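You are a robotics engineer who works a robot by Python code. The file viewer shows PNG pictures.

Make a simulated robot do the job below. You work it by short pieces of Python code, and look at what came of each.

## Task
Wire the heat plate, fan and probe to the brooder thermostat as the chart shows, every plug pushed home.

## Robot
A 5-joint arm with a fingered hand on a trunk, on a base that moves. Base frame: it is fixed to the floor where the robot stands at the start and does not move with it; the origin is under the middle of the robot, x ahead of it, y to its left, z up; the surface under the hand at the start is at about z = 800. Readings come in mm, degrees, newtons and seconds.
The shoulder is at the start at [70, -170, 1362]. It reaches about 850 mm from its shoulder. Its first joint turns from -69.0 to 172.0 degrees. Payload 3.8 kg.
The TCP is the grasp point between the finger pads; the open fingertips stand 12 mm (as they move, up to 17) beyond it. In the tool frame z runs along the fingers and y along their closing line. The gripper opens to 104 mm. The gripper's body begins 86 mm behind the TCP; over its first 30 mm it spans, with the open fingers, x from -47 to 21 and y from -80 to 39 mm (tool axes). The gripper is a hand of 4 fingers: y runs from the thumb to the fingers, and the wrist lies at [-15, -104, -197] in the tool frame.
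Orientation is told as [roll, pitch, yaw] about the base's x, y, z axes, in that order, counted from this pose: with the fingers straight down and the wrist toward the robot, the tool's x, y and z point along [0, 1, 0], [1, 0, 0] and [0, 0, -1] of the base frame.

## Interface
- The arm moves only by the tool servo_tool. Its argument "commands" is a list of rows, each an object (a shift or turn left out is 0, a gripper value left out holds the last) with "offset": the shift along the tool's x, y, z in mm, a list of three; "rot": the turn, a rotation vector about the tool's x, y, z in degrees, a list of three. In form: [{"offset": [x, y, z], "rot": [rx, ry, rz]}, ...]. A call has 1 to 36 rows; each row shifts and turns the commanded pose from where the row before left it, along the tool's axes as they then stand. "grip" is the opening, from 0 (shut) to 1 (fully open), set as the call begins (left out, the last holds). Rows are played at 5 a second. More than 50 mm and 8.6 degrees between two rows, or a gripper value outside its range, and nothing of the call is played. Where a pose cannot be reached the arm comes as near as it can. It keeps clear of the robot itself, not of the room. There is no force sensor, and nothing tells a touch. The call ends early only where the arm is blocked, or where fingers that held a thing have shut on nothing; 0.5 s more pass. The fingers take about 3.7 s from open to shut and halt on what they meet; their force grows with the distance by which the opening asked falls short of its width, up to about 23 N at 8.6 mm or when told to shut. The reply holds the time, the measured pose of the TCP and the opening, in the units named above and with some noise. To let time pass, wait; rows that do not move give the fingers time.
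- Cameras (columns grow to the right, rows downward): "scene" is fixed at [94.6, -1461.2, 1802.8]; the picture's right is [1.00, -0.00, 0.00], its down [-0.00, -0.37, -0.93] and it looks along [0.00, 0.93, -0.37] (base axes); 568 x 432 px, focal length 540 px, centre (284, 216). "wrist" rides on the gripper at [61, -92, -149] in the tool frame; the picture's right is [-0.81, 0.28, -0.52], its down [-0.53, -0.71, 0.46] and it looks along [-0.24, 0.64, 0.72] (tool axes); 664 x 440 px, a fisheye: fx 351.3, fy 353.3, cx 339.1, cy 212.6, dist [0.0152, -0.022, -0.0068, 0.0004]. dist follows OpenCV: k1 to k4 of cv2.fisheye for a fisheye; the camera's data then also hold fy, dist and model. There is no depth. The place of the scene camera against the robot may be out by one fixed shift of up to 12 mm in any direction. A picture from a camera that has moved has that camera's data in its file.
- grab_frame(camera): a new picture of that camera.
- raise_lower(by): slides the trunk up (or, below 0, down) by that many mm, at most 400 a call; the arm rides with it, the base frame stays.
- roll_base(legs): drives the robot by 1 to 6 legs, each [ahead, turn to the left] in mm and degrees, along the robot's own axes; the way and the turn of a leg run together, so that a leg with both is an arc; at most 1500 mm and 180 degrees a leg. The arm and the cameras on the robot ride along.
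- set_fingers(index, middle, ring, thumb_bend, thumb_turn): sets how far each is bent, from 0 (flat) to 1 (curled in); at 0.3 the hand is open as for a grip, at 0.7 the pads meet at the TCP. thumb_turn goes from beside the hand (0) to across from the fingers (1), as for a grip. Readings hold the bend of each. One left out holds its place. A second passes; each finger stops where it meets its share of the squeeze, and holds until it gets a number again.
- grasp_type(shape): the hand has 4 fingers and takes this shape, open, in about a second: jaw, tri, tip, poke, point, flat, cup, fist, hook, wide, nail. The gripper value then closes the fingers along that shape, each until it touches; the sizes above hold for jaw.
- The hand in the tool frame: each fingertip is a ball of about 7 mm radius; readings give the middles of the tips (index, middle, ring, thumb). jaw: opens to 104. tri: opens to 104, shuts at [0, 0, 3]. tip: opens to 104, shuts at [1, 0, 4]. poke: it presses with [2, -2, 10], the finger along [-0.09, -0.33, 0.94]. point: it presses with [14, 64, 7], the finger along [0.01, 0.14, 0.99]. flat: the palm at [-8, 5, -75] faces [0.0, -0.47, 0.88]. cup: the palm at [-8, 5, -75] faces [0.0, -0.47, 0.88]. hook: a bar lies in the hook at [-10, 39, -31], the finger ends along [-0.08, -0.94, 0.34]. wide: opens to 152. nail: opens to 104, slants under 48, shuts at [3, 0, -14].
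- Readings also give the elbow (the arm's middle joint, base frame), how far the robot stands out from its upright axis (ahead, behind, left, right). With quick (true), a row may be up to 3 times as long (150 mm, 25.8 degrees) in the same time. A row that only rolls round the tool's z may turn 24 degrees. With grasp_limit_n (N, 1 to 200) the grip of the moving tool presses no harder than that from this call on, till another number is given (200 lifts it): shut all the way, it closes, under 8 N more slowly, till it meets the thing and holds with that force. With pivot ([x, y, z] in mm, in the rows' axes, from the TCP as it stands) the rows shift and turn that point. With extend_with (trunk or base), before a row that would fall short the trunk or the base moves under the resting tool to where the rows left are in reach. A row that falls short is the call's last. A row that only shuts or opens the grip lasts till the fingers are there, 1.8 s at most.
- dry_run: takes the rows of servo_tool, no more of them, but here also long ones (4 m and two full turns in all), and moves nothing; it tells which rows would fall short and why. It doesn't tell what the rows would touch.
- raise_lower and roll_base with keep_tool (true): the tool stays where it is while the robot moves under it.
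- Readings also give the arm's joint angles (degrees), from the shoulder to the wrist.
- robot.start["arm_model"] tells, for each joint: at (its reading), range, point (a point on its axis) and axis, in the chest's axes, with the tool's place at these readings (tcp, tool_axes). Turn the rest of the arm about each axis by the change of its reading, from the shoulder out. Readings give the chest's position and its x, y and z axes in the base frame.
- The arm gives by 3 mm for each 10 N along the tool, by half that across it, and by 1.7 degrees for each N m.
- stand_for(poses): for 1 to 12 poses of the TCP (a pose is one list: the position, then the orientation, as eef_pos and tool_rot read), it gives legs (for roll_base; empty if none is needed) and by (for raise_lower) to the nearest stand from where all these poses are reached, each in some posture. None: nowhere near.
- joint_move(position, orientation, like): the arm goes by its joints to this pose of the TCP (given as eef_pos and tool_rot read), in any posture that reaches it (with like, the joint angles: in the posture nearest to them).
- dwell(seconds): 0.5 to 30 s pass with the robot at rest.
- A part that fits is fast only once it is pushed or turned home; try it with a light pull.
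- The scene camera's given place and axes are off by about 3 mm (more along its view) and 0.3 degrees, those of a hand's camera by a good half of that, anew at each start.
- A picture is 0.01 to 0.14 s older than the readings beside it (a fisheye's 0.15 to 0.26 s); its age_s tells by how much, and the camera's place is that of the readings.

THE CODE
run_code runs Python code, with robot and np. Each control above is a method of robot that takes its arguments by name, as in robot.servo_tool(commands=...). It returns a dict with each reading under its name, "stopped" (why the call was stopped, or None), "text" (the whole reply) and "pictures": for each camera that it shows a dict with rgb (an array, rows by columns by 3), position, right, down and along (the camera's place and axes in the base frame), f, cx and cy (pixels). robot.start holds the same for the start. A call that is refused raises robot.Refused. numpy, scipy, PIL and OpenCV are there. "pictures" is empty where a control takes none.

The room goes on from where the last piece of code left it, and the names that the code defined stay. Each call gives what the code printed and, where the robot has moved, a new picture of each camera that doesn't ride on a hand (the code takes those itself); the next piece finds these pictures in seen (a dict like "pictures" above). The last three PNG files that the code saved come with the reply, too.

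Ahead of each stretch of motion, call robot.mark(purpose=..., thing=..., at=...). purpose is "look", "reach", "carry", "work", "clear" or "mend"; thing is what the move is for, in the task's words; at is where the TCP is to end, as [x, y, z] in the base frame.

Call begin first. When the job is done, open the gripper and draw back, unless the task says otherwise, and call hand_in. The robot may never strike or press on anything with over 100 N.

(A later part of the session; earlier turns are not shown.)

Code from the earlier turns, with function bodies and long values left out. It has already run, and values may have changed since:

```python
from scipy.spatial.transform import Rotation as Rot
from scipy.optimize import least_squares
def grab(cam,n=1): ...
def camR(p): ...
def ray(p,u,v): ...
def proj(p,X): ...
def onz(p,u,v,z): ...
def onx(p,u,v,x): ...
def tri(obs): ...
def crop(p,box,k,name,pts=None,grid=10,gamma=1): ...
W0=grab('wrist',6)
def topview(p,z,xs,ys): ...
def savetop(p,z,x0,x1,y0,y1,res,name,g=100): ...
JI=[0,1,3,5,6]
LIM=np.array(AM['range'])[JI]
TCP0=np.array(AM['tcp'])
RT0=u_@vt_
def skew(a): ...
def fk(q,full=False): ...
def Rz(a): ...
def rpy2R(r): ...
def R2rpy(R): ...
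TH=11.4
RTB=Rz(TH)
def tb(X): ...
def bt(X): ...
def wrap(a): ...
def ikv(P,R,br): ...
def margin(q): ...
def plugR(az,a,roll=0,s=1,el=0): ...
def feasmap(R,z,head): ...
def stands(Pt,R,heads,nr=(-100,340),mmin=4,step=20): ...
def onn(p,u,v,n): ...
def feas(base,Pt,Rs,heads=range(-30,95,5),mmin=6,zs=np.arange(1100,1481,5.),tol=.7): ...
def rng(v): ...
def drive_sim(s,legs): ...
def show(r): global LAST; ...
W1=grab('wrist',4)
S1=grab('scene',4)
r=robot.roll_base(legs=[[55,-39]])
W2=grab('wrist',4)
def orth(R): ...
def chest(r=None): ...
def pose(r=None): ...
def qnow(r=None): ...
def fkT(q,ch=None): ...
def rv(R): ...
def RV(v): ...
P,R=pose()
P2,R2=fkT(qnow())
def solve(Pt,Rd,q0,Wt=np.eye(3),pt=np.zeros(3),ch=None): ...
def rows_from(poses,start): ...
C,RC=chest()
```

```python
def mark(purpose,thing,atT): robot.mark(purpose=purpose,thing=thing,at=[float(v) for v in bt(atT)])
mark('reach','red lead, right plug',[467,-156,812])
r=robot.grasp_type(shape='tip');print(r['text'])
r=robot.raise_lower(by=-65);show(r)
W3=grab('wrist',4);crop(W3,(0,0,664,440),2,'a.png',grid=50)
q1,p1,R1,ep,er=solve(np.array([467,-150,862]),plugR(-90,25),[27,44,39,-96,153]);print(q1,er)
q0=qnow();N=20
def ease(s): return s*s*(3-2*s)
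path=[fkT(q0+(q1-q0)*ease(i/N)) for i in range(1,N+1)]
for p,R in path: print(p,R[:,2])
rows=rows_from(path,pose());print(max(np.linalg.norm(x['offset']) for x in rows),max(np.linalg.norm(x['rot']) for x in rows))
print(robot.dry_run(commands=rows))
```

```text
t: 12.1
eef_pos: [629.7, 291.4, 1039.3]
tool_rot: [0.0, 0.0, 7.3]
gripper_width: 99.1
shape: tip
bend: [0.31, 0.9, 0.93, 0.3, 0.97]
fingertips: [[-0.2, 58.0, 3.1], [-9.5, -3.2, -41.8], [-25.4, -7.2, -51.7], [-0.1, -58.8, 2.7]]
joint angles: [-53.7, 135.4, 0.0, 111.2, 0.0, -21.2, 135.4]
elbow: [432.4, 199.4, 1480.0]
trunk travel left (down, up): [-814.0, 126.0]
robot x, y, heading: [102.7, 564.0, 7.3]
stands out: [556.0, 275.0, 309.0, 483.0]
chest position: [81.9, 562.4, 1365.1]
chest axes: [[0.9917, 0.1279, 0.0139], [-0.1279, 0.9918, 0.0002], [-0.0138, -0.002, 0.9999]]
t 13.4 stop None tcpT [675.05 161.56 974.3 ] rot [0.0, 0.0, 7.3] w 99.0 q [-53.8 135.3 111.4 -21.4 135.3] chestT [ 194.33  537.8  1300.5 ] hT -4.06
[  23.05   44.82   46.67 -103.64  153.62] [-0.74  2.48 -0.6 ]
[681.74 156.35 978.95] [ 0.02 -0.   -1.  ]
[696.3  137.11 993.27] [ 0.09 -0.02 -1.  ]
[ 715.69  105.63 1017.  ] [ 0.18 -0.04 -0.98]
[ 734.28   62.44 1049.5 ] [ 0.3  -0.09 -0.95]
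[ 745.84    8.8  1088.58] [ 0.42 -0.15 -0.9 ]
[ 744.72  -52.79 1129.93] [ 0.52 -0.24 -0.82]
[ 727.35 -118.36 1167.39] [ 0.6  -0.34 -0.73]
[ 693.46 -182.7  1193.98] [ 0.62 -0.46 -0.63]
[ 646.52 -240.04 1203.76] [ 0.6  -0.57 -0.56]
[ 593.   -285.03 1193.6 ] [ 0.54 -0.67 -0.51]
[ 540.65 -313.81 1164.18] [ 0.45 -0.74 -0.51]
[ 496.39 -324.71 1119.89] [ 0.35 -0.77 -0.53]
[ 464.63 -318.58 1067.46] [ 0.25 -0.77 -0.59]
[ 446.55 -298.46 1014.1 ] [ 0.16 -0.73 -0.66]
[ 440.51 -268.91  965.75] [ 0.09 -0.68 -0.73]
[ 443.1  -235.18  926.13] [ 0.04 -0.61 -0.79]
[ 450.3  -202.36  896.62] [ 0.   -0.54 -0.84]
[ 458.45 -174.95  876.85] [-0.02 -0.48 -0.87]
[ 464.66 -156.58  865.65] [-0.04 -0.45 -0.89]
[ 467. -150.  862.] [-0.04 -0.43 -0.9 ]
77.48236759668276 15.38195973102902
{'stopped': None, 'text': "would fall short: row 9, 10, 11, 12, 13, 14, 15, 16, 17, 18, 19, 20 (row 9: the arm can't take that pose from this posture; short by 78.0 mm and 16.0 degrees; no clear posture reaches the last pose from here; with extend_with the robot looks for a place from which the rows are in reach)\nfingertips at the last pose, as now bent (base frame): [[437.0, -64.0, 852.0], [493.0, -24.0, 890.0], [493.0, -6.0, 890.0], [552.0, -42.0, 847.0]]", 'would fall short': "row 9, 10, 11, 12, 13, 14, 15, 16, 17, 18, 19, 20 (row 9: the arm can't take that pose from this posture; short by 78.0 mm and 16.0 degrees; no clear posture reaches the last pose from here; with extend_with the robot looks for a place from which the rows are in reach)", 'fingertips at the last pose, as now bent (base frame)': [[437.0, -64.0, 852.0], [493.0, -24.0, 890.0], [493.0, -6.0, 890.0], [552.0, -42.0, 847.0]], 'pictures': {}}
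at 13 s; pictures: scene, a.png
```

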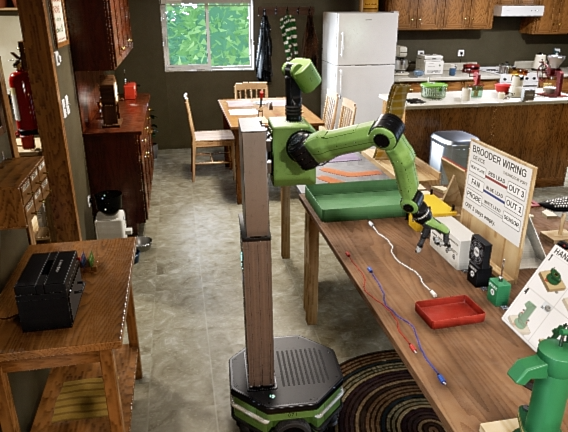

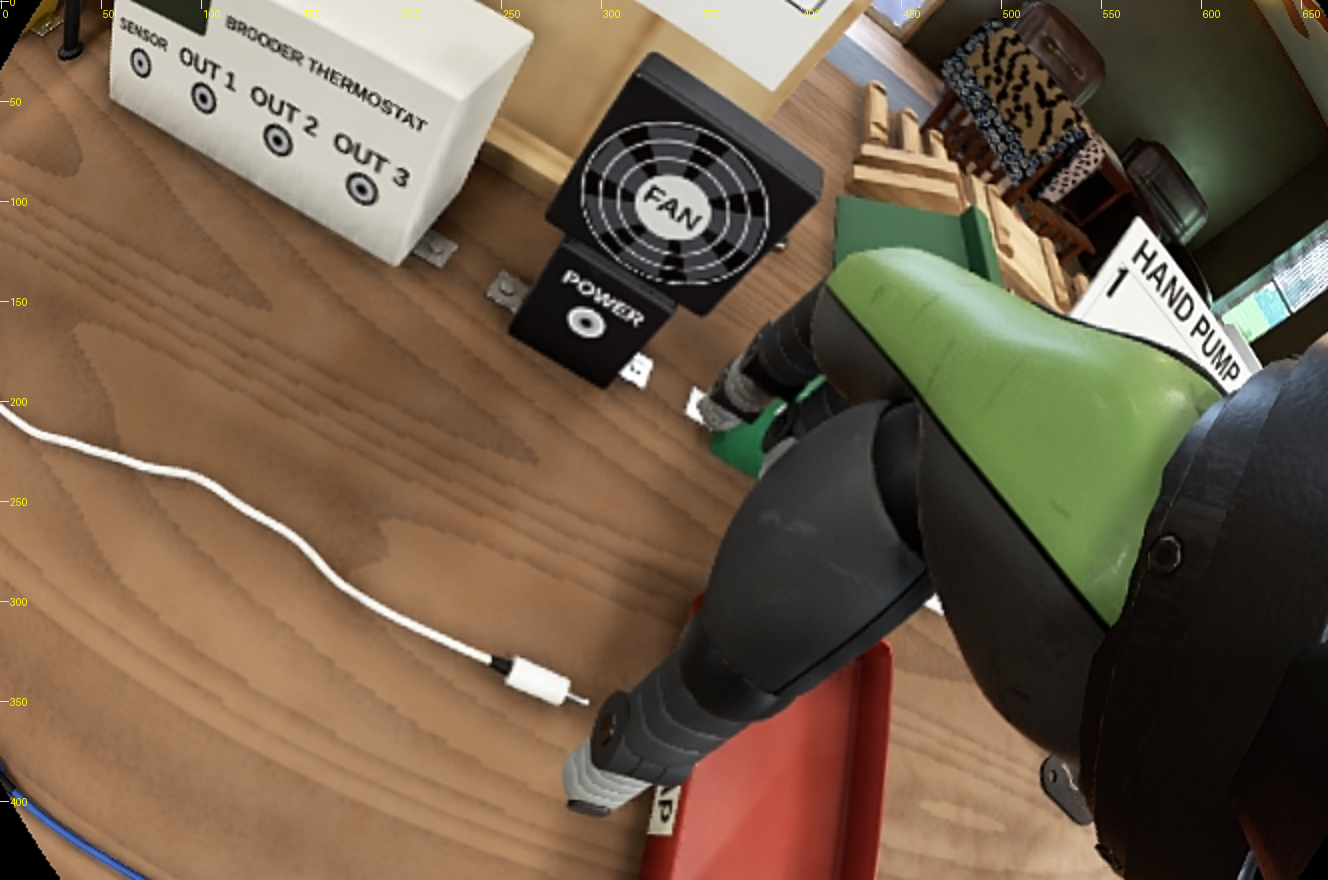

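```python
import re
def dry(poses,start=None):
    r=robot.dry_run(commands=rows_from(poses,start or pose()));return r.get('would fall short'),r['text']
def probe(qs,N=36):
    qs=[qnow()]+[np.array(q,float) for q in qs];L=np.r_[0,np.cumsum([abs(b-a).max() for a,b in zip(qs,qs[1:])])]
    Q=np.array([[np.interp(s,L,np.array(qs)[:,j]) for j in range(5)] for s in np.linspace(0,L[-1],N+1)[1:]])
    w,t=dry([fkT(q) for q in Q])
    m=re.search(r'\(row (\d+): (.*)\)',t.split('\n')[0])
    if m: print(qs[-1],'FAIL at',Q[int(m.group(1))-1].round(0),t.split('\n')[0][18:][:30],m.group(2)[:260])
    else: print(qs[-1],t.split('\n')[0])
q0=qnow()
for j,v in [(0,60),(1,20),(2,25),(3,-110),(3,110),(4,170),(4,-170)]:
    q=q0.copy();q[j]=v;probe([q])
probe([[23,45,47,-21,135]])
for j7 in (170,120,90,60,30,0,-45,-90,-140):
    q=q0.copy();q[4]=j7;q2=q.copy();q2[3]=-112;probe([q,q2])
```

```text
[ 60.  135.3 111.4 -21.4 135.3] FAIL at [-25. 135. 111. -21. 135.] row 9, 14, 21, 28, 33 (row 9:  the arm can't take that pose from this posture; short by 31.0 mm and 3.0 degrees; no clear posture reaches the last pose from here; with extend_with the robot looks for a place from which the rows are in reach
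[-53.8  20.  111.4 -21.4 135.3] FAIL at [-54.  90. 111. -21. 135.] row 14 (row 14: the arm can't  the arm can't take that pose from this posture; short by 7.0 mm and 2.0 degrees; another posture of the arm reaches the last pose; with extend_with the robot looks for a place from which the rows are in reach
[-53.8 135.3  25.  -21.4 135.3] every row is in reach
[ -53.8  135.3  111.4 -110.   135.3] every row is in reach
[-53.8 135.3 111.4 110.  135.3] FAIL at [-54. 135. 111.  15. 135.] row 10, 20, 30 (row 10: the ar the arm can't take that pose from this posture; short by 16.0 mm and 4.0 degrees; no clear posture reaches the last pose from here; with extend_with the robot looks for a place from which the rows are in reach
[-53.8 135.3 111.4 -21.4 170. ] every row is in reach
[ -53.8  135.3  111.4  -21.4 -170. ] every row is in reach
[ 23.  45.  47. -21. 135.] FAIL at [-37. 115.  97. -21. 135.] row 8, 13 (row 8: the arm can' the arm can't take that pose from this posture; short by 14.0 mm and 2.0 degrees; another posture of the arm reaches the last pose; with extend_with the robot looks for a place from which the rows are in reach
[ -53.8  135.3  111.4 -112.   170. ] every row is in reach
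[ -53.8  135.3  111.4 -112.   120. ] every row is in reach
[ -53.8  135.3  111.4 -112.    90. ] every row is in reach
[ -53.8  135.3  111.4 -112.    60. ] every row is in reach
[ -53.8  135.3  111.4 -112.    30. ] every row is in reach
[ -53.8  135.3  111.4 -112.     0. ] every row is in reach
[ -53.8  135.3  111.4 -112.   -45. ] every row is in reach
[ -53.8  135.3  111.4 -112.   -90. ] FAIL at [-54. 135. 111. -94. -90.] row 34, 35 (row 34: the arm ca the arm can't take that pose from this posture; short by 27.0 mm and 6.0 degrees; the last pose is in reach with the trunk moved by -200.0 mm; with extend_with the robot looks for a place from which the rows are in reach
[ -53.8  135.3  111.4 -112.  -140. ] FAIL at [ -54.  135.  111.  -82. -140.] row 33 (row 33: the arm can't  the arm can't take that pose from this posture; short by 11.0 mm and 3.0 degrees; the last pose is in reach with the trunk moved by -200.0 mm; with extend_with the robot looks for a place from which the rows are in reach
at 13 s; pictures: scene
```

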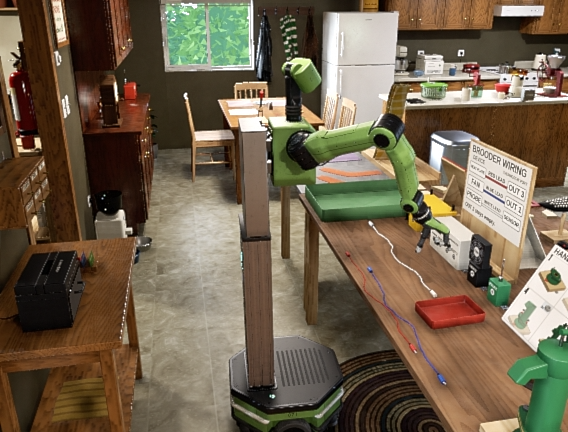

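```python
def cdir(q,ch=None):
    C,RC=ch or chest();p,R,pts,axs=fk(q,True);c=np.cross(axs[4],axs[3]);return RC@c/np.linalg.norm(c),C+RC@pts[3]
def off(q,ang):
    p,R=fkT(q);c,w=cdir(q);M=RV(c*ang);return w+M@(p-w),M@R
for q in (qnow(),q1):
    print(q)
    for ang in (-8,-5,-3,-2,-1,-.5,-.25,0,.25,.5,1,2,3,5,8):
        w,t=dry([off(q,ang)]);print(ang,t.split('\n')[0][:200])
p,R=fkT(q1);print(robot.stand_for(poses=[[*map(float,bt(p)),*map(float,R2rpy(RTB@R))]]))
```

```text
[-53.8 135.3 111.4 -21.4 135.3]
-8 would fall short: row 1 (row 1: the arm can't take that pose from this posture; short by 28.0 mm and 8.0 degrees; the last pose is in reach with the trunk moved by 50.0 mm; with extend_with the robot 
-5 would fall short: row 1 (row 1: the arm can't take that pose from this posture; short by 17.0 mm and 5.0 degrees; no clear posture reaches the last pose from here; it does with the tool turned by [-10
-3 would fall short: row 1 (row 1: the arm can't take that pose from this posture; short by 9.0 mm and 3.0 degrees; no clear posture reaches the last pose from here; it does with the tool turned by [-19.
-2 would fall short: row 1 (row 1: the arm can't take that pose from this posture; short by 5.0 mm and 2.0 degrees; no clear posture reaches the last pose from here; it does with the tool turned by [-24.
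-1 every row is in reach
-0.5 every row is in reach
-0.25 every row is in reach
0 every row is in reach
0.25 every row is in reach
0.5 every row is in reach
1 would fall short: row 1 (row 1: the arm can't take that pose from this posture; short by 3.0 mm and 1.0 degrees; no clear posture reaches the last pose from here; with extend_with the robot looks for 
2 would fall short: row 1 (row 1: the arm can't take that pose from this posture; short by 7.0 mm and 2.0 degrees; no clear posture reaches the last pose from here; with extend_with the robot looks for 
3 would fall short: row 1 (row 1: the arm can't take that pose from this posture; short by 12.0 mm and 3.0 degrees; no clear posture reaches the last pose from here; with extend_with the robot looks for
5 would fall short: row 1 (row 1: the arm can't take that pose from this posture; short by 20.0 mm and 5.0 degrees; no clear posture reaches the last pose from here; with extend_with the robot looks for
8 would fall short: row 1 (row 1: the arm can't take that pose from this posture; short by 31.0 mm and 8.0 degrees; the last pose is in reach with the trunk moved by -50.0 mm; with extend_with the robot
[  23.05   44.82   46.67 -103.64  153.62]
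-8 would fall short: row 1 (row 1: the arm can't take that pose from this posture; short by 368.0 mm and 177.0 degrees; no clear posture reaches the last pose from here; it does with the tool turned by [
-5 would fall short: row 1 (row 1: the arm can't take that pose from this posture; short by 374.0 mm and 176.0 degrees; the last pose is in reach with the trunk moved by 50.0 mm; with extend_with the rob
-3 would fall short: row 1 (row 1: the arm can't take that pose from this posture; short by 379.0 mm and 175.0 degrees; the last pose is in reach with the trunk moved by 50.0 mm; with extend_with the rob
-2 would fall short: row 1 (row 1: the arm can't take that pose from this posture; short by 381.0 mm and 175.0 degrees; no clear posture reaches the last pose from here; with extend_with the robot looks 
-1 would fall short: row 1 (row 1: the arm can't take that pose from this posture; short by 383.0 mm and 174.0 degrees; no clear posture reaches the last pose from here; with extend_with the robot looks 
-0.5 would fall short: row 1 (row 1: the arm can't take that pose from this posture; short by 384.0 mm and 174.0 degrees; no clear posture reaches the last pose from here; with extend_with the robot looks 
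-0.25 would fall short: row 1 (row 1: the arm can't take that pose from this posture; short by 385.0 mm and 174.0 degrees; no clear posture reaches the last pose from here; with extend_with the robot looks 
0 would fall short: row 1 (row 1: the arm can't take that pose from this posture; short by 385.0 mm and 174.0 degrees; no clear posture reaches the last pose from here; with extend_with the robot looks 
0.25 would fall short: row 1 (row 1: the arm can't take that pose from this posture; short by 386.0 mm and 174.0 degrees; no clear posture reaches the last pose from here; with extend_with the robot looks 
0.5 would fall short: row 1 (row 1: the arm can't take that pose from this posture; short by 386.0 mm and 173.0 degrees; no clear posture reaches the last pose from here; with extend_with the robot looks 
1 would fall short: row 1 (row 1: the arm can't take that pose from this posture; short by 387.0 mm and 173.0 degrees; no clear posture reaches the last pose from here; with extend_with the robot looks 
2 would fall short: row 1 (row 1: the arm can't take that pose from this posture; short by 389.0 mm and 173.0 degrees; another posture of the arm reaches the last pose; with extend_with the robot looks 
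3 would fall short: row 1 (row 1: the arm can't take that pose from this posture; short by 391.0 mm and 172.0 degrees; another posture of the arm reaches the last pose; with extend_with the robot looks 
5 would fall short: row 1 (row 1: the arm can't take that pose from this posture; short by 395.0 mm and 172.0 degrees; no clear posture reaches the last pose from here; with extend_with the robot looks 
8 would fall short: row 1 (row 1: the arm can't take that pose from this posture; short by 401.0 mm and 170.0 degrees; the last pose is in reach with the trunk moved by -50.0 mm; with extend_with the ro
{'stopped': None, 'text': 'legs: None\nby: None', 'legs': None, 'by': None, 'pictures': {}}
at 13 s; pictures: scene
```

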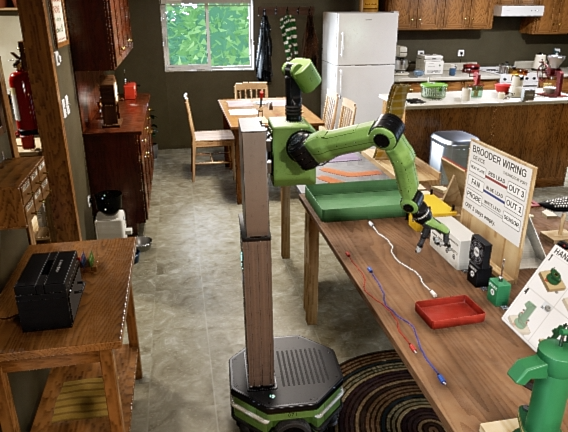

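```python
FK_='fingertips at the last pose, as now bent (base frame)'
def drytips(rows): return tb(np.array(robot.dry_run(commands=rows)[FK_]))
P,R=pose();ft=np.array(LAST['fingertips'])
print(drytips([{'offset':[0,0,0]}])-(P+ft@R.T))
for o in ([1500,0,0],[0,1500,0],[0,0,1500]):
    print(o,(drytips([{'offset':o}])-(P+R@o+ft@R.T)).mean(0))
for k in (2,5,8,10,15,20):
    p,Rk=path[k-1];print(k,(drytips(rows[:k])-(p+ft@Rk.T)).mean(0),(drytips(rows_from([path[k-1]],pose()))-(p+ft@Rk.T)).mean(0))
```

```text
[[ 4.64  0.89 -9.7 ]
 [ 6.04  0.45 -9.2 ]
 [ 4.34  0.83 -9.8 ]
 [ 5.18  0.84 -9.6 ]]
[1500, 0, 0] [ 3.21  1.29 -7.57]
[0, 1500, 0] [ 5.68  3.08 -7.57]
[0, 0, 1500] [ 8.09  3.2  -9.57]
2 [ 5.26  1.06 -9.96] [ 5.26  1.06 -9.96]
5 [  5.39   0.68 -10.28] [  5.43   0.92 -10.03]
8 [  5.64   0.6  -10.49] [  5.64   0.6  -10.49]
10 [  5.75   0.17 -10.78] [  5.75   0.17 -10.78]
15 [  6.48   0.55 -10.87] [  6.23   0.6  -10.87]
20 [  6.09   0.75 -10.74] [  5.84   0.8  -10.74]
at 13 s; pictures: scene
```

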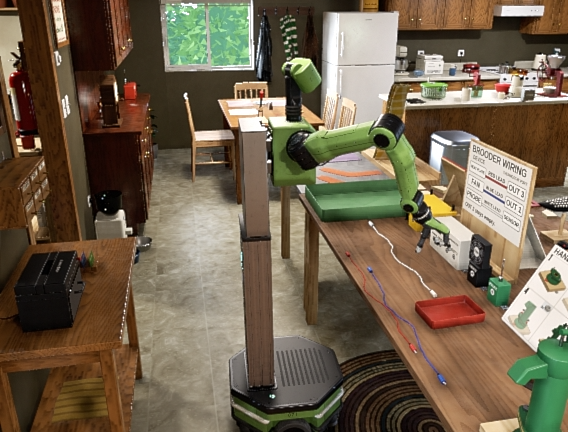

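```python
p,R=fk(qnow());print('in chest frame, change since start',p-TCP0,rv(R@RT0.T))
def resid(Pt,R,br,ch=None):
    C,RC=ch or chest();return ikv(RC.T@(Pt-C),RC.T@R,br)
OFF=np.array([5.2,.8,-10.])
nomch=(np.r_[tb([102.7,564,0])[:2],1297.8],Rz(-4.06))
for q,br,angs in ((qnow(),1,(-1,0,1)),(q1,0,(1,2,3,5))):
    for a in angs:
        p,R=off(q,a);print(a,'tilted',resid(p+OFF,R,br)[1].round(2),'nominal',resid(p+OFF,R,br,nomch)[1].round(2))
P,R=pose()
print('tilted chest, cmd start',dry(path,(P+OFF,R))[1].split('\n')[0])
qn=resid(P+OFF,R,1,nomch)[0];print(qn)
pathn=[fkT(qn+(q1-qn)*ease(i/N),nomch) for i in range(1,N+1)]
print('nominal chest, cmd start',dry(pathn,(P+OFF,R))[1].split('\n')[0])
```

```text
in chest frame, change since start [ 8.46 -0.51 -0.04] [-0.01  0.8  -0.  ]
-1 tilted -0.78 nominal 0.79
0 tilted -1.78 nominal -0.21
1 tilted -2.78 nominal -1.21
1 tilted -3.3 nominal 2.2
2 tilted -4.3 nominal 1.2
3 tilted -5.3 nominal 0.2
5 tilted -7.3 nominal -1.8
tilted chest, cmd start would fall short: row 1, 2, 3, 4, 5, 6, 7, 8, 9, 10, 11, 12, 13, 14, 15, 16, 17, 18, 19, 20 (row 1: the arm can't take that pose from this posture; short by 13.0 mm and 1.0 degrees; no clear posture reaches the last pose from here; with extend_with the robot looks for a place from which the rows are in reach)
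[-53.07 133.56 114.11 -24.18 133.59]
nominal chest, cmd start would fall short: row 10 (row 10: the arm can't take that pose from this posture; short by 23.0 mm and 5.0 degrees; another posture of the arm reaches the last pose; with extend_with the robot looks for a place from which the rows are in reach)
at 13 s; pictures: scene
```

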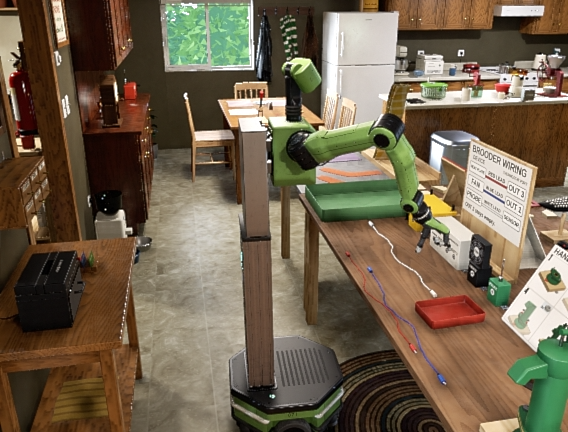

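```python
BOX=[(856,945,296,548,925),(856,930,145,230,975),(856,910,15,80,895),(875,895,38,58,972),(856,1000,595,870,955),(570,778,-72,70,832),(1000,1060,130,560,1275),
     (430,900,885,1200,870),(480,720,-760,-500,1250),(835,1100,-470,-55,1050),(433,1500,-760,1300,800)]
def clear(X):
    X=np.atleast_2d(X);d=np.full(len(X),1e3)
    for n0,n1,t0,t1,h in BOX:
        e=np.c_[np.maximum(n0-X[:,0],X[:,0]-n1),np.maximum(t0-X[:,1],X[:,1]-t1),X[:,2]-h]
        d=np.minimum(d,np.linalg.norm(np.maximum(e,0),axis=1)+np.minimum(e.max(1),0))
    return d
HP=np.array([[0,0,3,12],[0,35,-50,15],[-35,28,-28,14],[0,-40,-70,20],[61,-92,-149,25],[-15,-104,-197,45],[-15,-30,-110,40]],float)
def handclear(p,R): return clear(p+HP[:,:3]@R.T)-HP[:,3]
def bez(c,s):
    s=np.atleast_1d(s)[:,None];n=len(c)-1
    from math import comb
    return sum(comb(n,i)*s**i*(1-s)**(n-i)*c[i] for i in range(n+1))
def plan(qa,qb,ch,clr=60,extra=None,nc=3,wq=.25):
    ss=np.linspace(0,1,17);qa=np.array(qa,float);qb=np.array(qb,float)
    ca=handclear(*fkT(qa,ch));cb=handclear(*fkT(qb,ch))
    def f(v):
        c=[qa,*v.reshape(nc,5),qb];Q=bez(c,ss);PS=[fkT(q,ch) for q in Q];o=[]
        for i in range(len(ss)-1):
            o+=[(PS[i+1][0]-PS[i][0])/40,(PS[i+1][1]-PS[i][1]).ravel()*3,(Q[i+1]-Q[i])*wq/3]
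        for s,(p,R) in zip(ss[1:-1],PS[1:-1]):
            need=np.minimum(clr,np.minimum(ca+s*300,cb+(1-s)*300));o.append(np.maximum(0,need-handclear(p,R))/3)
            if extra: o.append(np.atleast_1d(extra(s,p,R)))
        o.append(np.maximum(0,6-np.minimum(Q-LIM[:,0],LIM[:,1]-Q)[1:-1]).ravel())
        return np.concatenate(o)
    v0=np.array([qa+(qb-qa)*(i+1)/(nc+1) for i in range(nc)]).ravel()
    s=least_squares(f,v0,max_nfev=25);return [qa,*s.x.reshape(nc,5),qb]
def sample(c,ch,mm=35,deg=7,N=None):
    ss=np.linspace(0,1,101);PS=[fkT(q,ch) for q in bez(c,ss)]
    L=np.r_[0,np.cumsum([max(np.linalg.norm(b[0]-a[0])/mm,np.linalg.norm(rv(a[1].T@b[1]))/deg) for a,b in zip(PS,PS[1:])])]
    N=N or int(np.ceil(L[-1]+2));v=np.minimum(1,np.minimum(np.arange(1,N+1),np.arange(N,0,-1))/3);u=np.cumsum(v)/v.sum()
    return bez(c,np.interp(u*L[-1],L,ss))
def nomchest(r=None):
    r=r or LAST;x,y,h=r['robot x, y, heading'];ca=r['chest axes'];h=np.degrees(np.arctan2(ca[0][1],ca[0][0]))
    return np.r_[tb([x,y,0])[:2],1362.8+126-r['trunk travel left (down, up)'][1]],Rz(h-TH)
def cmdpose():
    P,R=pose();ft=np.array(LAST['fingertips']);rg=np.random.default_rng(0);A=[];B=[]
    for k in range(3):
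        for sg in (1,-1):
            o=rg.uniform(-3,3,3);o[k]+=sg*1200;A.append(o+ft);B.append(drytips([{'offset':[float(v) for v in o]}]))
    A=np.vstack(A);B=np.vstack(B);Rc=orth((B-B.mean(0)).T@(A-A.mean(0)));return B.mean(0)-Rc@A.mean(0),Rc
import time;t0=time.time();CMD=cmdpose();print(time.time()-t0,CMD[0]-pose()[0],rv(CMD[1]@pose()[1].T),nomchest()[0],LAST['robot x, y, heading'])
nc=nomchest()
qa,ra=resid(*CMD,1,nc);print(qa,ra)
qb,pb,Rb,ep,er=solve(np.array([467,-150,865]),plugR(-90,25),q1,ch=nc);print(qb,er)
c=plan(qa,qb,nc);Q=sample(c,nc);path=[fkT(q,nc) for q in Q]
for q,(p,R) in zip(Q,path): print(q.round(0),p.round(0),handclear(p,R).min().round(0))
print(dry(path,CMD)[1])
```

```text
2.936101198196411 [ 5.44  0.86 -9.95] [ 0.1  -0.09  0.08] [ 212.15  532.57 1297.8 ] [102.7, 564.0, 7.3]
[-53.07 133.47 114.06 -24.09 133.5 ] -0.18631770028324557
[  19.99   45.53   51.51 -107.94  154.62] [-1.95  5.66 -1.18]
[-53. 132. 114. -25. 134.] [678. 155. 963.] 134.0
[-53. 128. 115. -28. 134.] [674. 142. 961.] 133.0
[-52. 122. 115. -31. 134.] [666. 123. 958.] 122.0
[-51. 117. 115. -35. 134.] [658. 104. 955.] 113.0
[-50. 111. 115. -38. 134.] [649.  85. 952.] 106.0
[-48. 105. 115. -41. 135.] [641.  67. 949.] 102.0
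[-46. 100. 115. -44. 135.] [632.  50. 946.] 99.0
[-45.  95. 115. -47. 135.] [623.  32. 943.] 96.0
[-42.  90. 114. -51. 135.] [615.  15. 939.] 92.0
[-40.  85. 113. -54. 135.] [606.  -1. 936.] 89.0
[-38.  80. 112. -57. 136.] [598. -17. 931.] 85.0
[-35.  76. 111. -61. 136.] [590. -33. 927.] 81.0
[-32.  72. 109. -65. 137.] [582. -47. 923.] 76.0
[-29.  68. 107. -68. 137.] [574. -62. 918.] 71.0
[-26.  65. 105. -72. 138.] [567. -75. 913.] 67.0
[-22.  62. 103. -76. 138.] [559. -88. 908.] 64.0
[-19.  59. 100. -80. 139.] [ 552. -100.  903.] 65.0
[-15.  57.  97. -84. 140.] [ 545. -110.  899.] 67.0
[-11.  55.  93. -87. 141.] [ 537. -120.  895.] 72.0
[ -8.  53.  90. -91. 142.] [ 530. -129.  891.] 77.0
[ -4.  51.  85. -94. 144.] [ 522. -136.  888.] 74.0
[  0.  50.  81. -98. 145.] [ 515. -142.  885.] 71.0
[   4.   49.   76. -100.  147.] [ 506. -147.  883.] 68.0
[   8.   48.   71. -103.  148.] [ 498. -151.  880.] 65.0
[  12.   47.   65. -105.  150.] [ 488. -153.  876.] 62.0
[  16.   46.   59. -107.  152.] [ 478. -153.  872.] 57.0
[  19.   46.   54. -108.  154.] [ 471. -151.  867.] 53.0
[  20.   46.   52. -108.  155.] [ 467. -150.  865.] 50.0
every row is in reach
fingertips at the last pose, as now bent (base frame): [[431.0, -65.0, 869.0], [490.0, -24.0, 902.0], [490.0, -6.0, 902.0], [546.0, -45.0, 858.0]]
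at 13 s; pictures: scene
```

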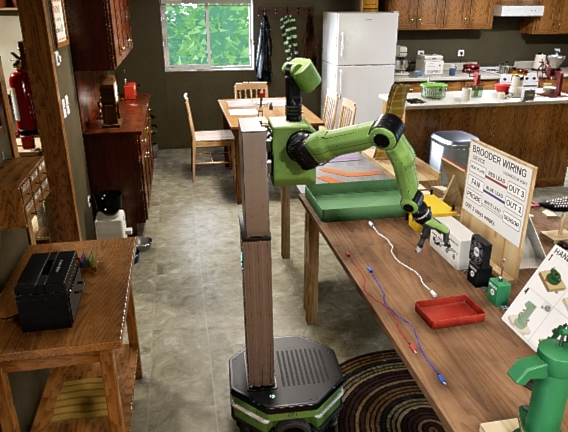

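```python
def nomchest(r=None):
    r=r or LAST;C,RC=chest(r);z=1362.8+126-r['trunk travel left (down, up)'][1]
    return np.r_[(C-RC[:,2]*z)[:2],z],Rz(np.degrees(np.arctan2(RC[1,0],RC[0,0])))
def go(path,**kw):
    global CMD
    r=robot.servo_tool(commands=rows_from(path,CMD),**kw);CMD=path[-1];show(r)
    extra=[l for l in r['text'].split('\n') if l.split(':')[0] not in ('t','eef_pos','tool_rot','gripper_width','shape','bend','fingertips','joint angles','elbow','trunk travel left (down, up)','robot x, y, heading','stands out','chest position','chest axes')]
    P,R=pose();print('  meas-cmd',P-CMD[0],rv(R@CMD[1].T),'tilt',np.degrees(chest()[1][2,:2]),'tips',r['fingertips'][0],r['fingertips'][3],extra);return r
mark('reach','red lead, right plug',[467,-156,812])
r=go(path,grip=0.38);print(r['text'])
c2=cmdpose();print(c2[0]-CMD[0],rv(c2[1]@CMD[1].T))
W4=grab('wrist',4);crop(W4,(0,0,664,440),2,'a.png',grid=50)
```

```text
t 19.5 stop None tcpT [ 454.35 -144.76  869.9 ] rot [26.9, -5.1, -169.9] w 38.8 q [  19.8   45.4   51.9 -108.4  154.6] chestT [ 191.41  537.47 1300.1 ] hT -4.06
  meas-cmd [-12.65   5.24   4.9 ] [ 0.1  -0.54 -0.03] tilt [0.8  0.02] tips [-0.2, 27.1, 3.9] [-0.1, -28.1, 2.5] ["joints allow a turn about the tool's z of: [0.0, 0.0]"]
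t: 19.5
eef_pos: [474.0, -52.1, 869.9]
tool_rot: [26.9, -5.1, -169.9]
gripper_width: 38.8
shape: tip
bend: [0.54, 0.93, 0.95, 0.55, 1.0]
fingertips: [[-0.2, 27.1, 3.9], [-8.9, -4.8, -46.9], [-24.9, -6.1, -55.5], [-0.1, -28.1, 2.5]]
joint angles: [19.8, 45.4, 0.0, 51.9, 0.0, -108.4, 154.6]
elbow: [329.1, 181.2, 1082.1]
joints allow a turn about the tool's z of: [0.0, 0.0]
trunk travel left (down, up): [-749.0, 191.0]
robot x, y, heading: [102.7, 564.0, 7.3]
stands out: [463.0, 275.0, 309.0, 674.0]
chest position: [81.4, 564.7, 1300.1]
chest axes: [[0.9917, 0.1278, 0.0139], [-0.1278, 0.9918, 0.0003], [-0.0138, -0.0021, 0.9999]]
[ 0.21  0.14 -0.08] [ 0.01 -0.02  0.01]
at 19 s; pictures: scene, a.png
```

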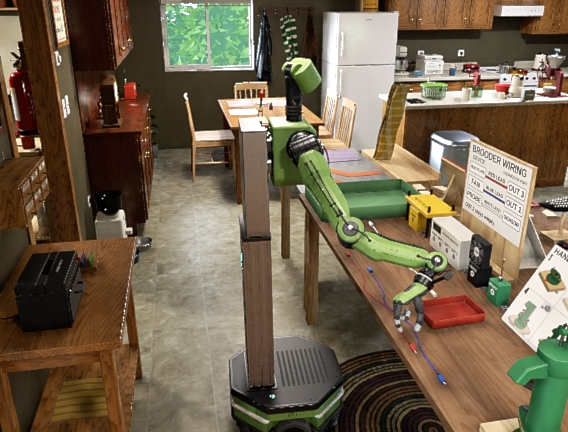

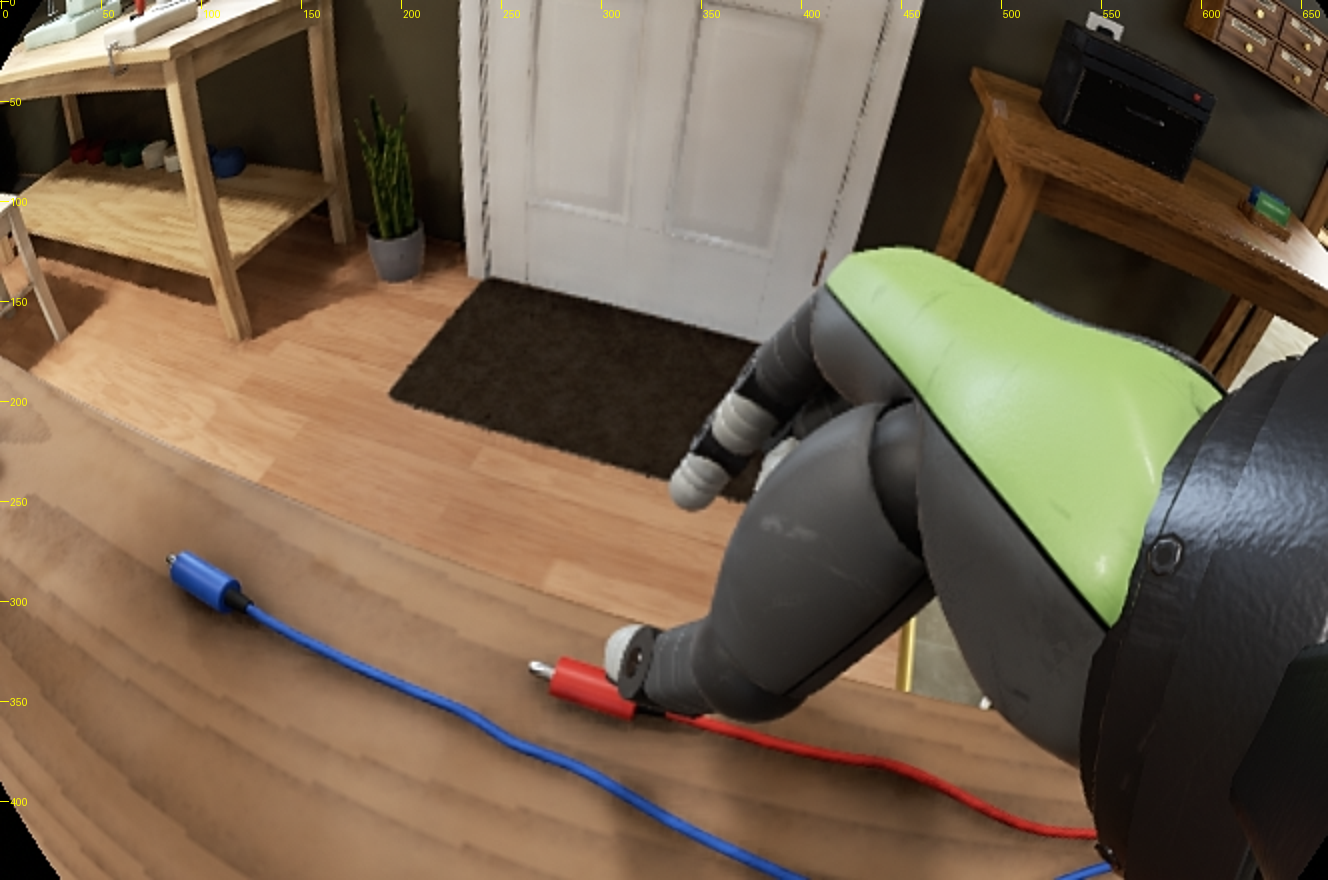

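```python
def jac(q,ch=None):
    p,R=fkT(q,ch);J=[]
    for j in range(5):
        d=np.zeros(5);d[j]=.01;p2,R2=fkT(q+d,ch);J.append(np.r_[p2-p,rv(R2@R.T)]/.01)
    return np.array(J).T
for q,e in (([-53.8,135.3,111.4,-21.4,135.3],[-5.44,-.86,9.95,-.1,.09,-.08]),(qnow(),[-12.65,5.24,4.9,.1,-.54,-.03])):
    u=np.linalg.svd(jac(np.array(q)))[0][:,-1];u=u/np.linalg.norm(u[:3])*np.linalg.norm(e[:3])*np.sign(u[:3]@e[:3]);print(u,e)
P,R=pose();P2,R2=fkT(qnow());print('fk-meas',P2-P,rv(R2@R.T))
print(resid(*CMD,0,nomchest()),resid(*CMD,0))
crop(W4,(250,310,350,375),12,'a.png',grid=5)
crop(W4,(75,265,135,315),14,'b.png',grid=5)
```

```text
[ -5.02  -1.78  10.05 -29.95  51.08 -26.17] [-5.44, -0.86, 9.95, -0.1, 0.09, -0.08]
[-12.38   5.84   4.9   26.86 -77.55  15.95] [-12.65, 5.24, 4.9, 0.1, -0.54, -0.03]
fk-meas [-2.28  1.67  1.01] [ 0.03 -0.02  0.04]
(array([  21.66,   45.24,   49.18, -106.77,  154.22]), np.float64(-1.1570324230807507)) (array([  27.15,   42.83,   41.61, -103.71,  154.  ]), np.float64(-6.16083896175519))
at 19 s; pictures: a.png, b.png
```

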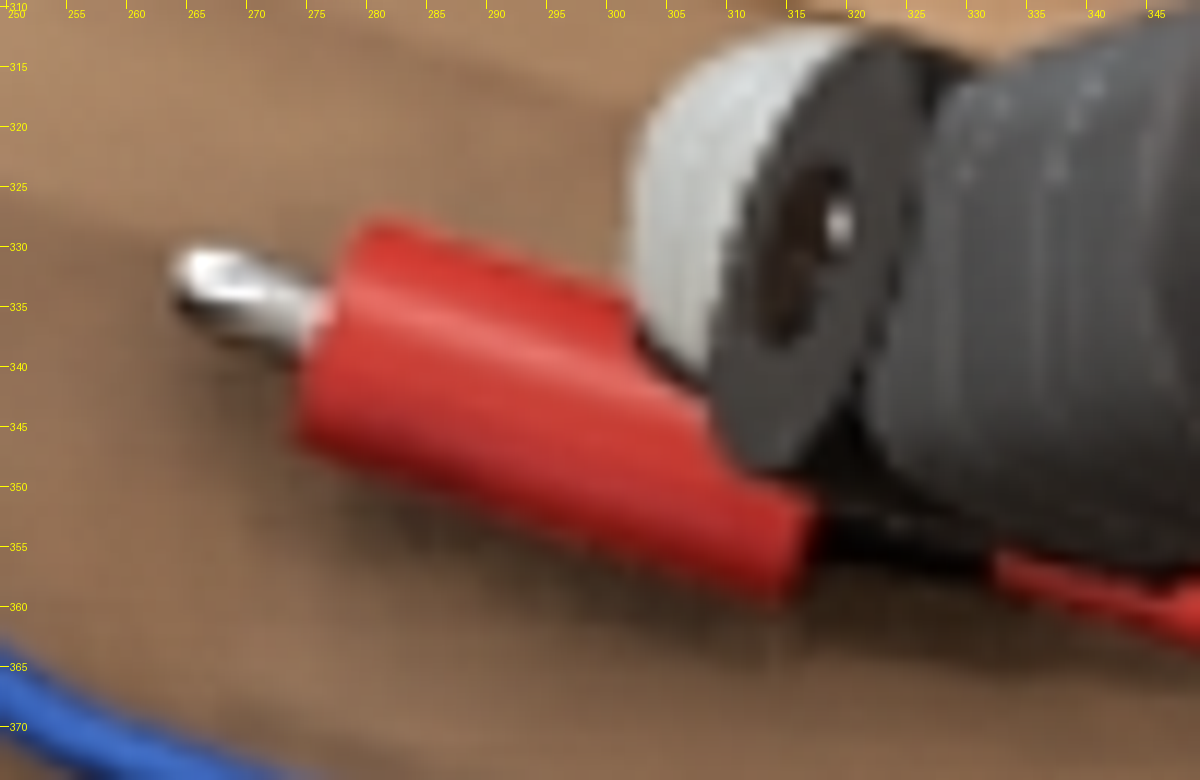

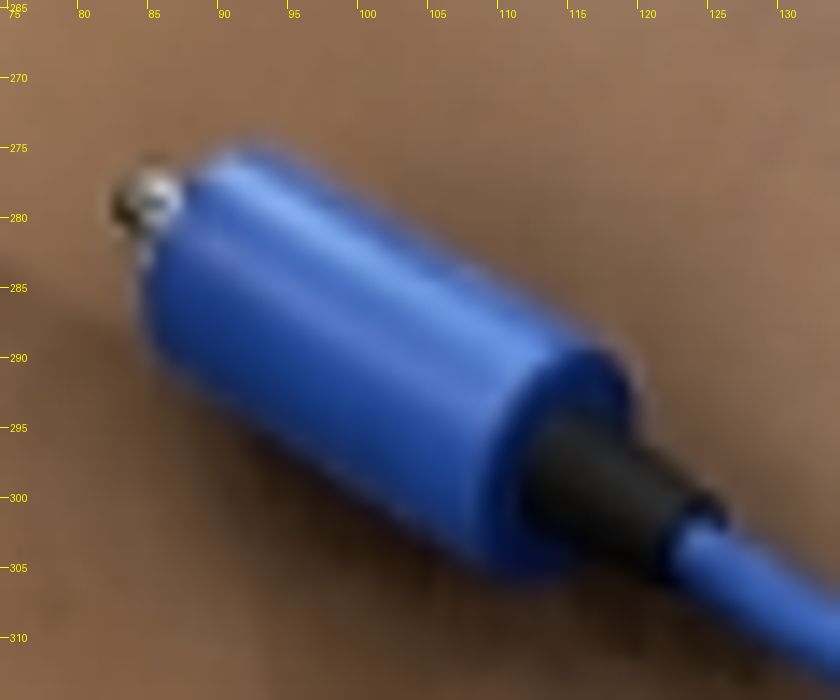

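```python
def projT(p,X): return proj(p,bt(np.atleast_2d(X)))
def camT(p): return tb(p['position']),RTB.T@camR(p)
P,R=pose();Cc,Rc=camT(W4);CAMP=R.T@(Cc-P);CAMR=R.T@Rc;print(CAMP,CAMR.T)
print('index tip px',projT(W4,P+R@LAST['fingertips'][0]),'thumb',projT(W4,P+R@LAST['fingertips'][3]))
for nm,a,b in [('red front',(34.5,208.3),(276.8,336.8)),('red relief end',(11,194.5),(332,355.5)),('blue relief end',(125,233.8),(123.5,302.8)),('blue rear',(134,238.2),(114,297.5))]:
    X,e=tri([(W0,*a),(W4,*b)]);print(nm,tb(X),e)
def ang(p,a,b): return np.arccos(ray(p,*a)[1]@ray(p,*b)[1])
X=tri([(W0,34.5,208.3),(W4,276.8,336.8)])[0];D=np.linalg.norm(X-W4['position']);print(D,'dia',D*ang(W4,(280,327.5),(274,346)),'pin',D*ang(W4,(264,332.5),(276.8,336.8)),D*ang(W4,(272,331.5),(270,338)),'len',D*ang(W4,(274,346),(314.5,360)))
crop(W4,(325,215,385,265),16,'a.png',grid=5,pts=projT(W4,P+R@LAST['fingertips'][0]))
crop(W3,(235,320,305,360),14,'b.png',grid=5)
```

```text
[  61.13  -90.26 -150.15] [[-0.81  0.28 -0.52]
 [-0.53 -0.71  0.46]
 [-0.24  0.64  0.73]]
index tip px [343.43 245.94] thumb [314.52 331.27]
red front [ 466.75 -173.16  808.96] [0.11806680406687703, 0.11806680406678917]
red relief end [ 467.52 -134.66  808.85] [0.8709921568210748, 0.8709921568210055]
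blue relief end [ 486.4  -286.62  809.77] [0.19988544336693262, 0.19988544336683667]
blue rear [ 486.02 -297.62  808.86] [0.1627330761821818, 0.16273307618209779]
236.1704605298178 dia 12.946484316736042 pin 8.828773502611304 4.524423623952984 len 27.909406462965617
at 19 s; pictures: a.png, b.png
```

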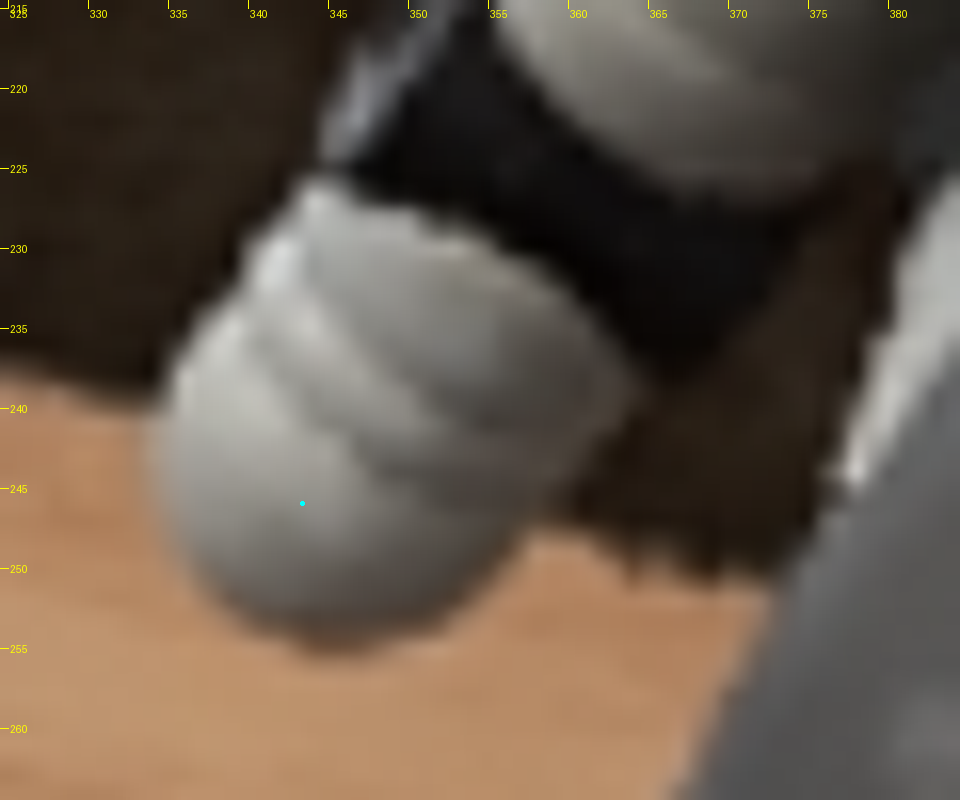

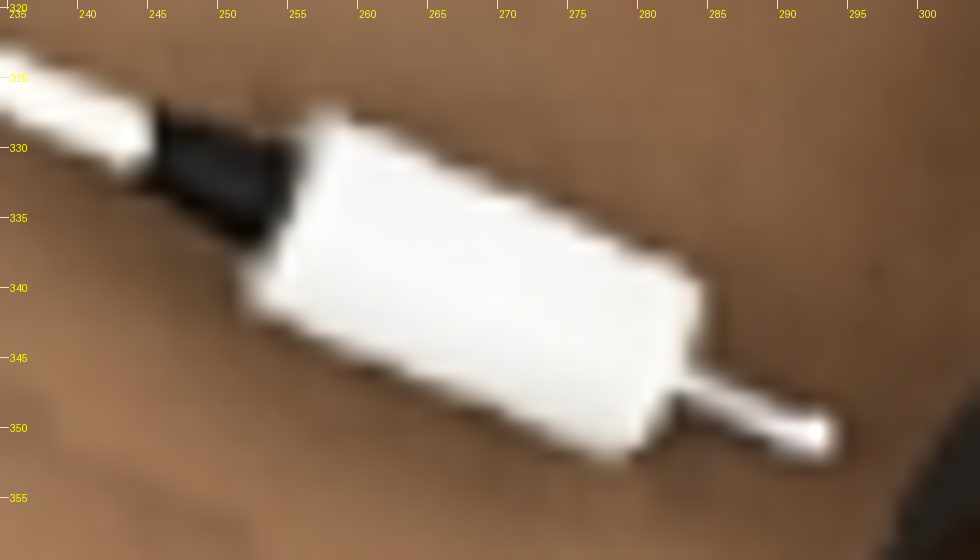

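```python
for W,e,ro in ((W0,[493.3,-340.2,1027.9],[-.1,0,0]),(W1,[636.5,663.5,1037.7],[0,-.1,46.6]),(W2,[629.7,291.1,1038.9],[0,.1,7.3]),(W3,bt([675.05,161.56,974.3]),[0,0,7.3])):
    print(rpy2R(ro).T@(W['position']-np.array(e)))
P,R=pose()
for i in range(4):
    w=grab('wrist');print(R.T@(camT(w)[0]-P),w['age_s']);time.sleep(.05)
r=robot.dwell(seconds=0.5);show(r)
P,R=pose();w=grab('wrist');print(R.T@(camT(w)[0]-P));print(P-CMD[0],rv(R@CMD[1].T))
```

```text
[  61.04  -91.9  -148.91]
[  62.    -92.23 -149.46]
[  60.98  -92.25 -147.44]
[  60.86  -91.81 -147.9 ]
[  61.13  -90.26 -150.15] 0.193
[  61.13  -90.26 -150.15] 0.193
[  61.13  -90.26 -150.15] 0.193
[  61.13  -90.26 -150.15] 0.193
t 20.0 stop None tcpT [ 454.45 -144.78  870.1 ] rot [26.9, -5.1, -169.8] w 38.8 q [  19.7   45.4   52.  -108.5  154.6] chestT [ 191.41  537.47 1300.1 ] hT -4.06
[  61.07  -90.33 -150.08]
[-12.55   5.22   5.1 ] [ 0.1  -0.54  0.07]
at 20 s; pictures: scene
```

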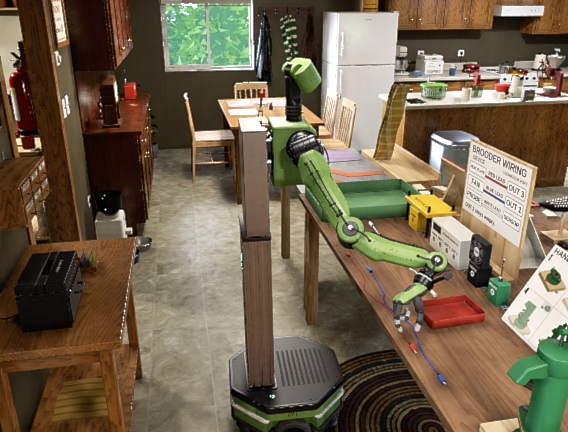

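```python
print('W3-W2',W3['position']-W2['position'])
CAMP=np.array([61.2,-91.9,-148.8])
CAMR=orth(sum(rpy2R(ro).T@camR(W) for W,ro in ((W0,[-.1,0,0]),(W1,[0,-.1,46.6]),(W2,[0,.1,7.3]),(W3,[0,0,7.3]),(W4,[26.9,-5.1,-169.85]))))
def wpose(w):
    Cc,Rc=camT(w);R=Rc@CAMR.T;return Cc-R@CAMP,R
def show(r):
    global LAST,WL;LAST=r;WL=grab('wrist',3);P,R=wpose(WL)
    print('t',r['t'],'stop',r['stopped'],'tcpT',P,'(read',tb(r['eef_pos'])-P,') w',r['gripper_width'],'q',np.array(r['joint angles'])[JI],'chestT',tb(r['chest position']),'trunk',r['trunk travel left (down, up)'][1],'hT',round(np.degrees(np.arctan2(r['chest axes'][0][1],r['chest axes'][0][0]))-TH,2))
def pose(r=None): return wpose(WL)
show(LAST)
P,R=pose();print(projT(W4,P+R@LAST['fingertips'][0]))
print('fk-meas',fkT(qnow())[0]-P)
def chests():
    """true and upright chest, both shifted so that the model gives the measured TCP"""
    C,RC=chest();P,R=pose();q=qnow()
    q=least_squares(lambda x:np.r_[rv(fkT(x)[1]@R.T)*10,x-qnow()],q).x
    C=C+P-fkT(q)[0];z=1362.8+126-LAST['trunk travel left (down, up)'][1]
    return (C,RC),(np.r_[(C-RC[:,2]*z)[:2],C[2]-170*max(RC[2,0],0)],Rz(np.degrees(np.arctan2(RC[1,0],RC[0,0])))),q
def nullv(q,ch):
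    u=np.linalg.svd(jac(np.array(q,float),ch))[0][:,-1];return u/np.linalg.norm(u[3:])
def onman(p,R,q,ch):
    """distance (deg) of a pose from the manifold of chest ch, and q there"""
    q2,p2,R2,ep,er=solve(p,R,q,ch=ch);return q2,er
tc,nc,qc=chests();print(tc[0],nc[0],onman(*CMD,qc,nc))
PINCH=np.array([-.15,-.5,3.3])
for z in (830,809):
    q,p,Rr,ep,er=solve(np.array([467.2,-157,z]),plugR(-91,27),qc,pt=PINCH,ch=tc);print(z,q,er)
```

```text
W3-W2 [  0.3   0.6 -64.3]
t 20.0 stop None tcpT [ 452.92 -144.07  871.37] (read [ 1.53 -0.71 -1.27] ) w 38.8 q [  19.7   45.4   52.  -108.5  154.6] chestT [ 191.41  537.47 1300.1 ] trunk 191.0 hT -4.06
[345.46 242.79]
fk-meas [-1.34  1.27 -0.51]
[ 192.56  536.63 1300.19] [ 210.61  535.75 1297.82] (array([  20.66,   45.65,   50.48, -107.06,  154.25]), array([ 0.14, -0.43,  0.1 ]))
830 [ 23.88  43.42  40.93 -96.05 156.36] [ 0.2  -0.68  0.18]
809 [ 24.85  42.38  36.21 -90.75 156.8 ] [ 0.62 -2.29  0.66]
at 20 s; pictures: none, as the robot has not moved
```

```python
W2R=200.
def tocmd(Q,bias=0):
    tc,nc,qc=chests();P,R=pose();out=[]
    def kf(q):
        p,Rr=fkT(q,tc);pn,Rn=fkT(q,nc);u=nullv(q,tc)
        d=np.r_[u[:3],u[3:]/W2R];e=u@np.r_[pn-p,rv(Rn@Rr.T)]
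        return d*e/(u@d),u,d
    e0,u0,d0=kf(qc);rest=np.r_[CMD[0]-P,rv(CMD[1]@R.T)]-e0
    for q in Q:
        p,Rr=fkT(q,tc);e,u,d=kf(q);fade=np.exp(-(np.linalg.norm(q-qc)/60)**2)
        e=e+rest*fade
        out.append((p+e[:3],RV(e[3:])@Rr))
    print('  offset model',e0,'rest',rest)
    return out
def line(Pt,Rd,n,pt=np.zeros(3),Wt=np.eye(3),smooth=True,q0=None):
    tc,nc,qc=chests();q=qc if q0 is None else q0;P,R=fkT(q,tc);P0=P+R@pt
    qe,pe,Re,ep,er=solve(np.array(Pt,float),Rd,q,Wt=Wt,pt=pt,ch=tc);print('  end q',qe,'pos err',ep,'rot err',er)
    dv=rv(Re@R.T);Q=[]
    for i in range(1,n+1):
        s=i/n;s=(ease(s)+s)/2 if smooth else s
        q=solve(P0+(np.array(Pt)-P0)*s,RV(dv*s)@R,q,Wt=Wt,pt=pt,ch=tc)[0];Q.append(q)
    return Q
def move(Q,test=False,**kw):
    tc=chests()[0];want=fkT(Q[-1],tc);path=tocmd(Q);w,t=dry(path,CMD)
    if w or test: print('DRY:',t.split('\n')[0]);return False
    r=go(path,**kw);P,R=pose();print('  meas-want',P-want[0],rv(R@want[1].T));return True
Q=line([467.2,-157,826],plugR(-91,26),6,pt=PINCH)
move(Q,grip=0.25)
W5=WL;crop(W5,(220,200,400,380),6,'a.png')
```

```text
end q [ 25.    43.25  38.71 -94.93 155.47] pos err [-0.  0.  0.] rot err [ 0.18 -0.72  0.2 ]
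  offset model [12.32 -5.79 -4.88 -0.13  0.39 -0.08] rest [ 1.76 -0.15 -1.5   0.07  0.13  0.05]
t 21.6 stop None tcpT [ 466.59 -154.33  826.93] (read [ 0.13 -1.91  0.57] ) w 26.6 q [ 25.   43.2  38.7 -94.9 155.3] chestT [ 191.12  537.53 1300.1 ] trunk 191.0 hT -4.06
  meas-cmd [-12.     8.44   4.84] [ 0.22 -0.38  0.12] tilt [0.81 0.02] tips [0.0, 20.3, 4.0] [-0.6, -20.5, 2.2] ["joints allow a turn about the tool's z of: [0.0, 0.0]"]
  meas-want [-0.09  1.37 -2.1 ] [0.19 0.06 0.07]
at 22 s; pictures: scene, a.png
```

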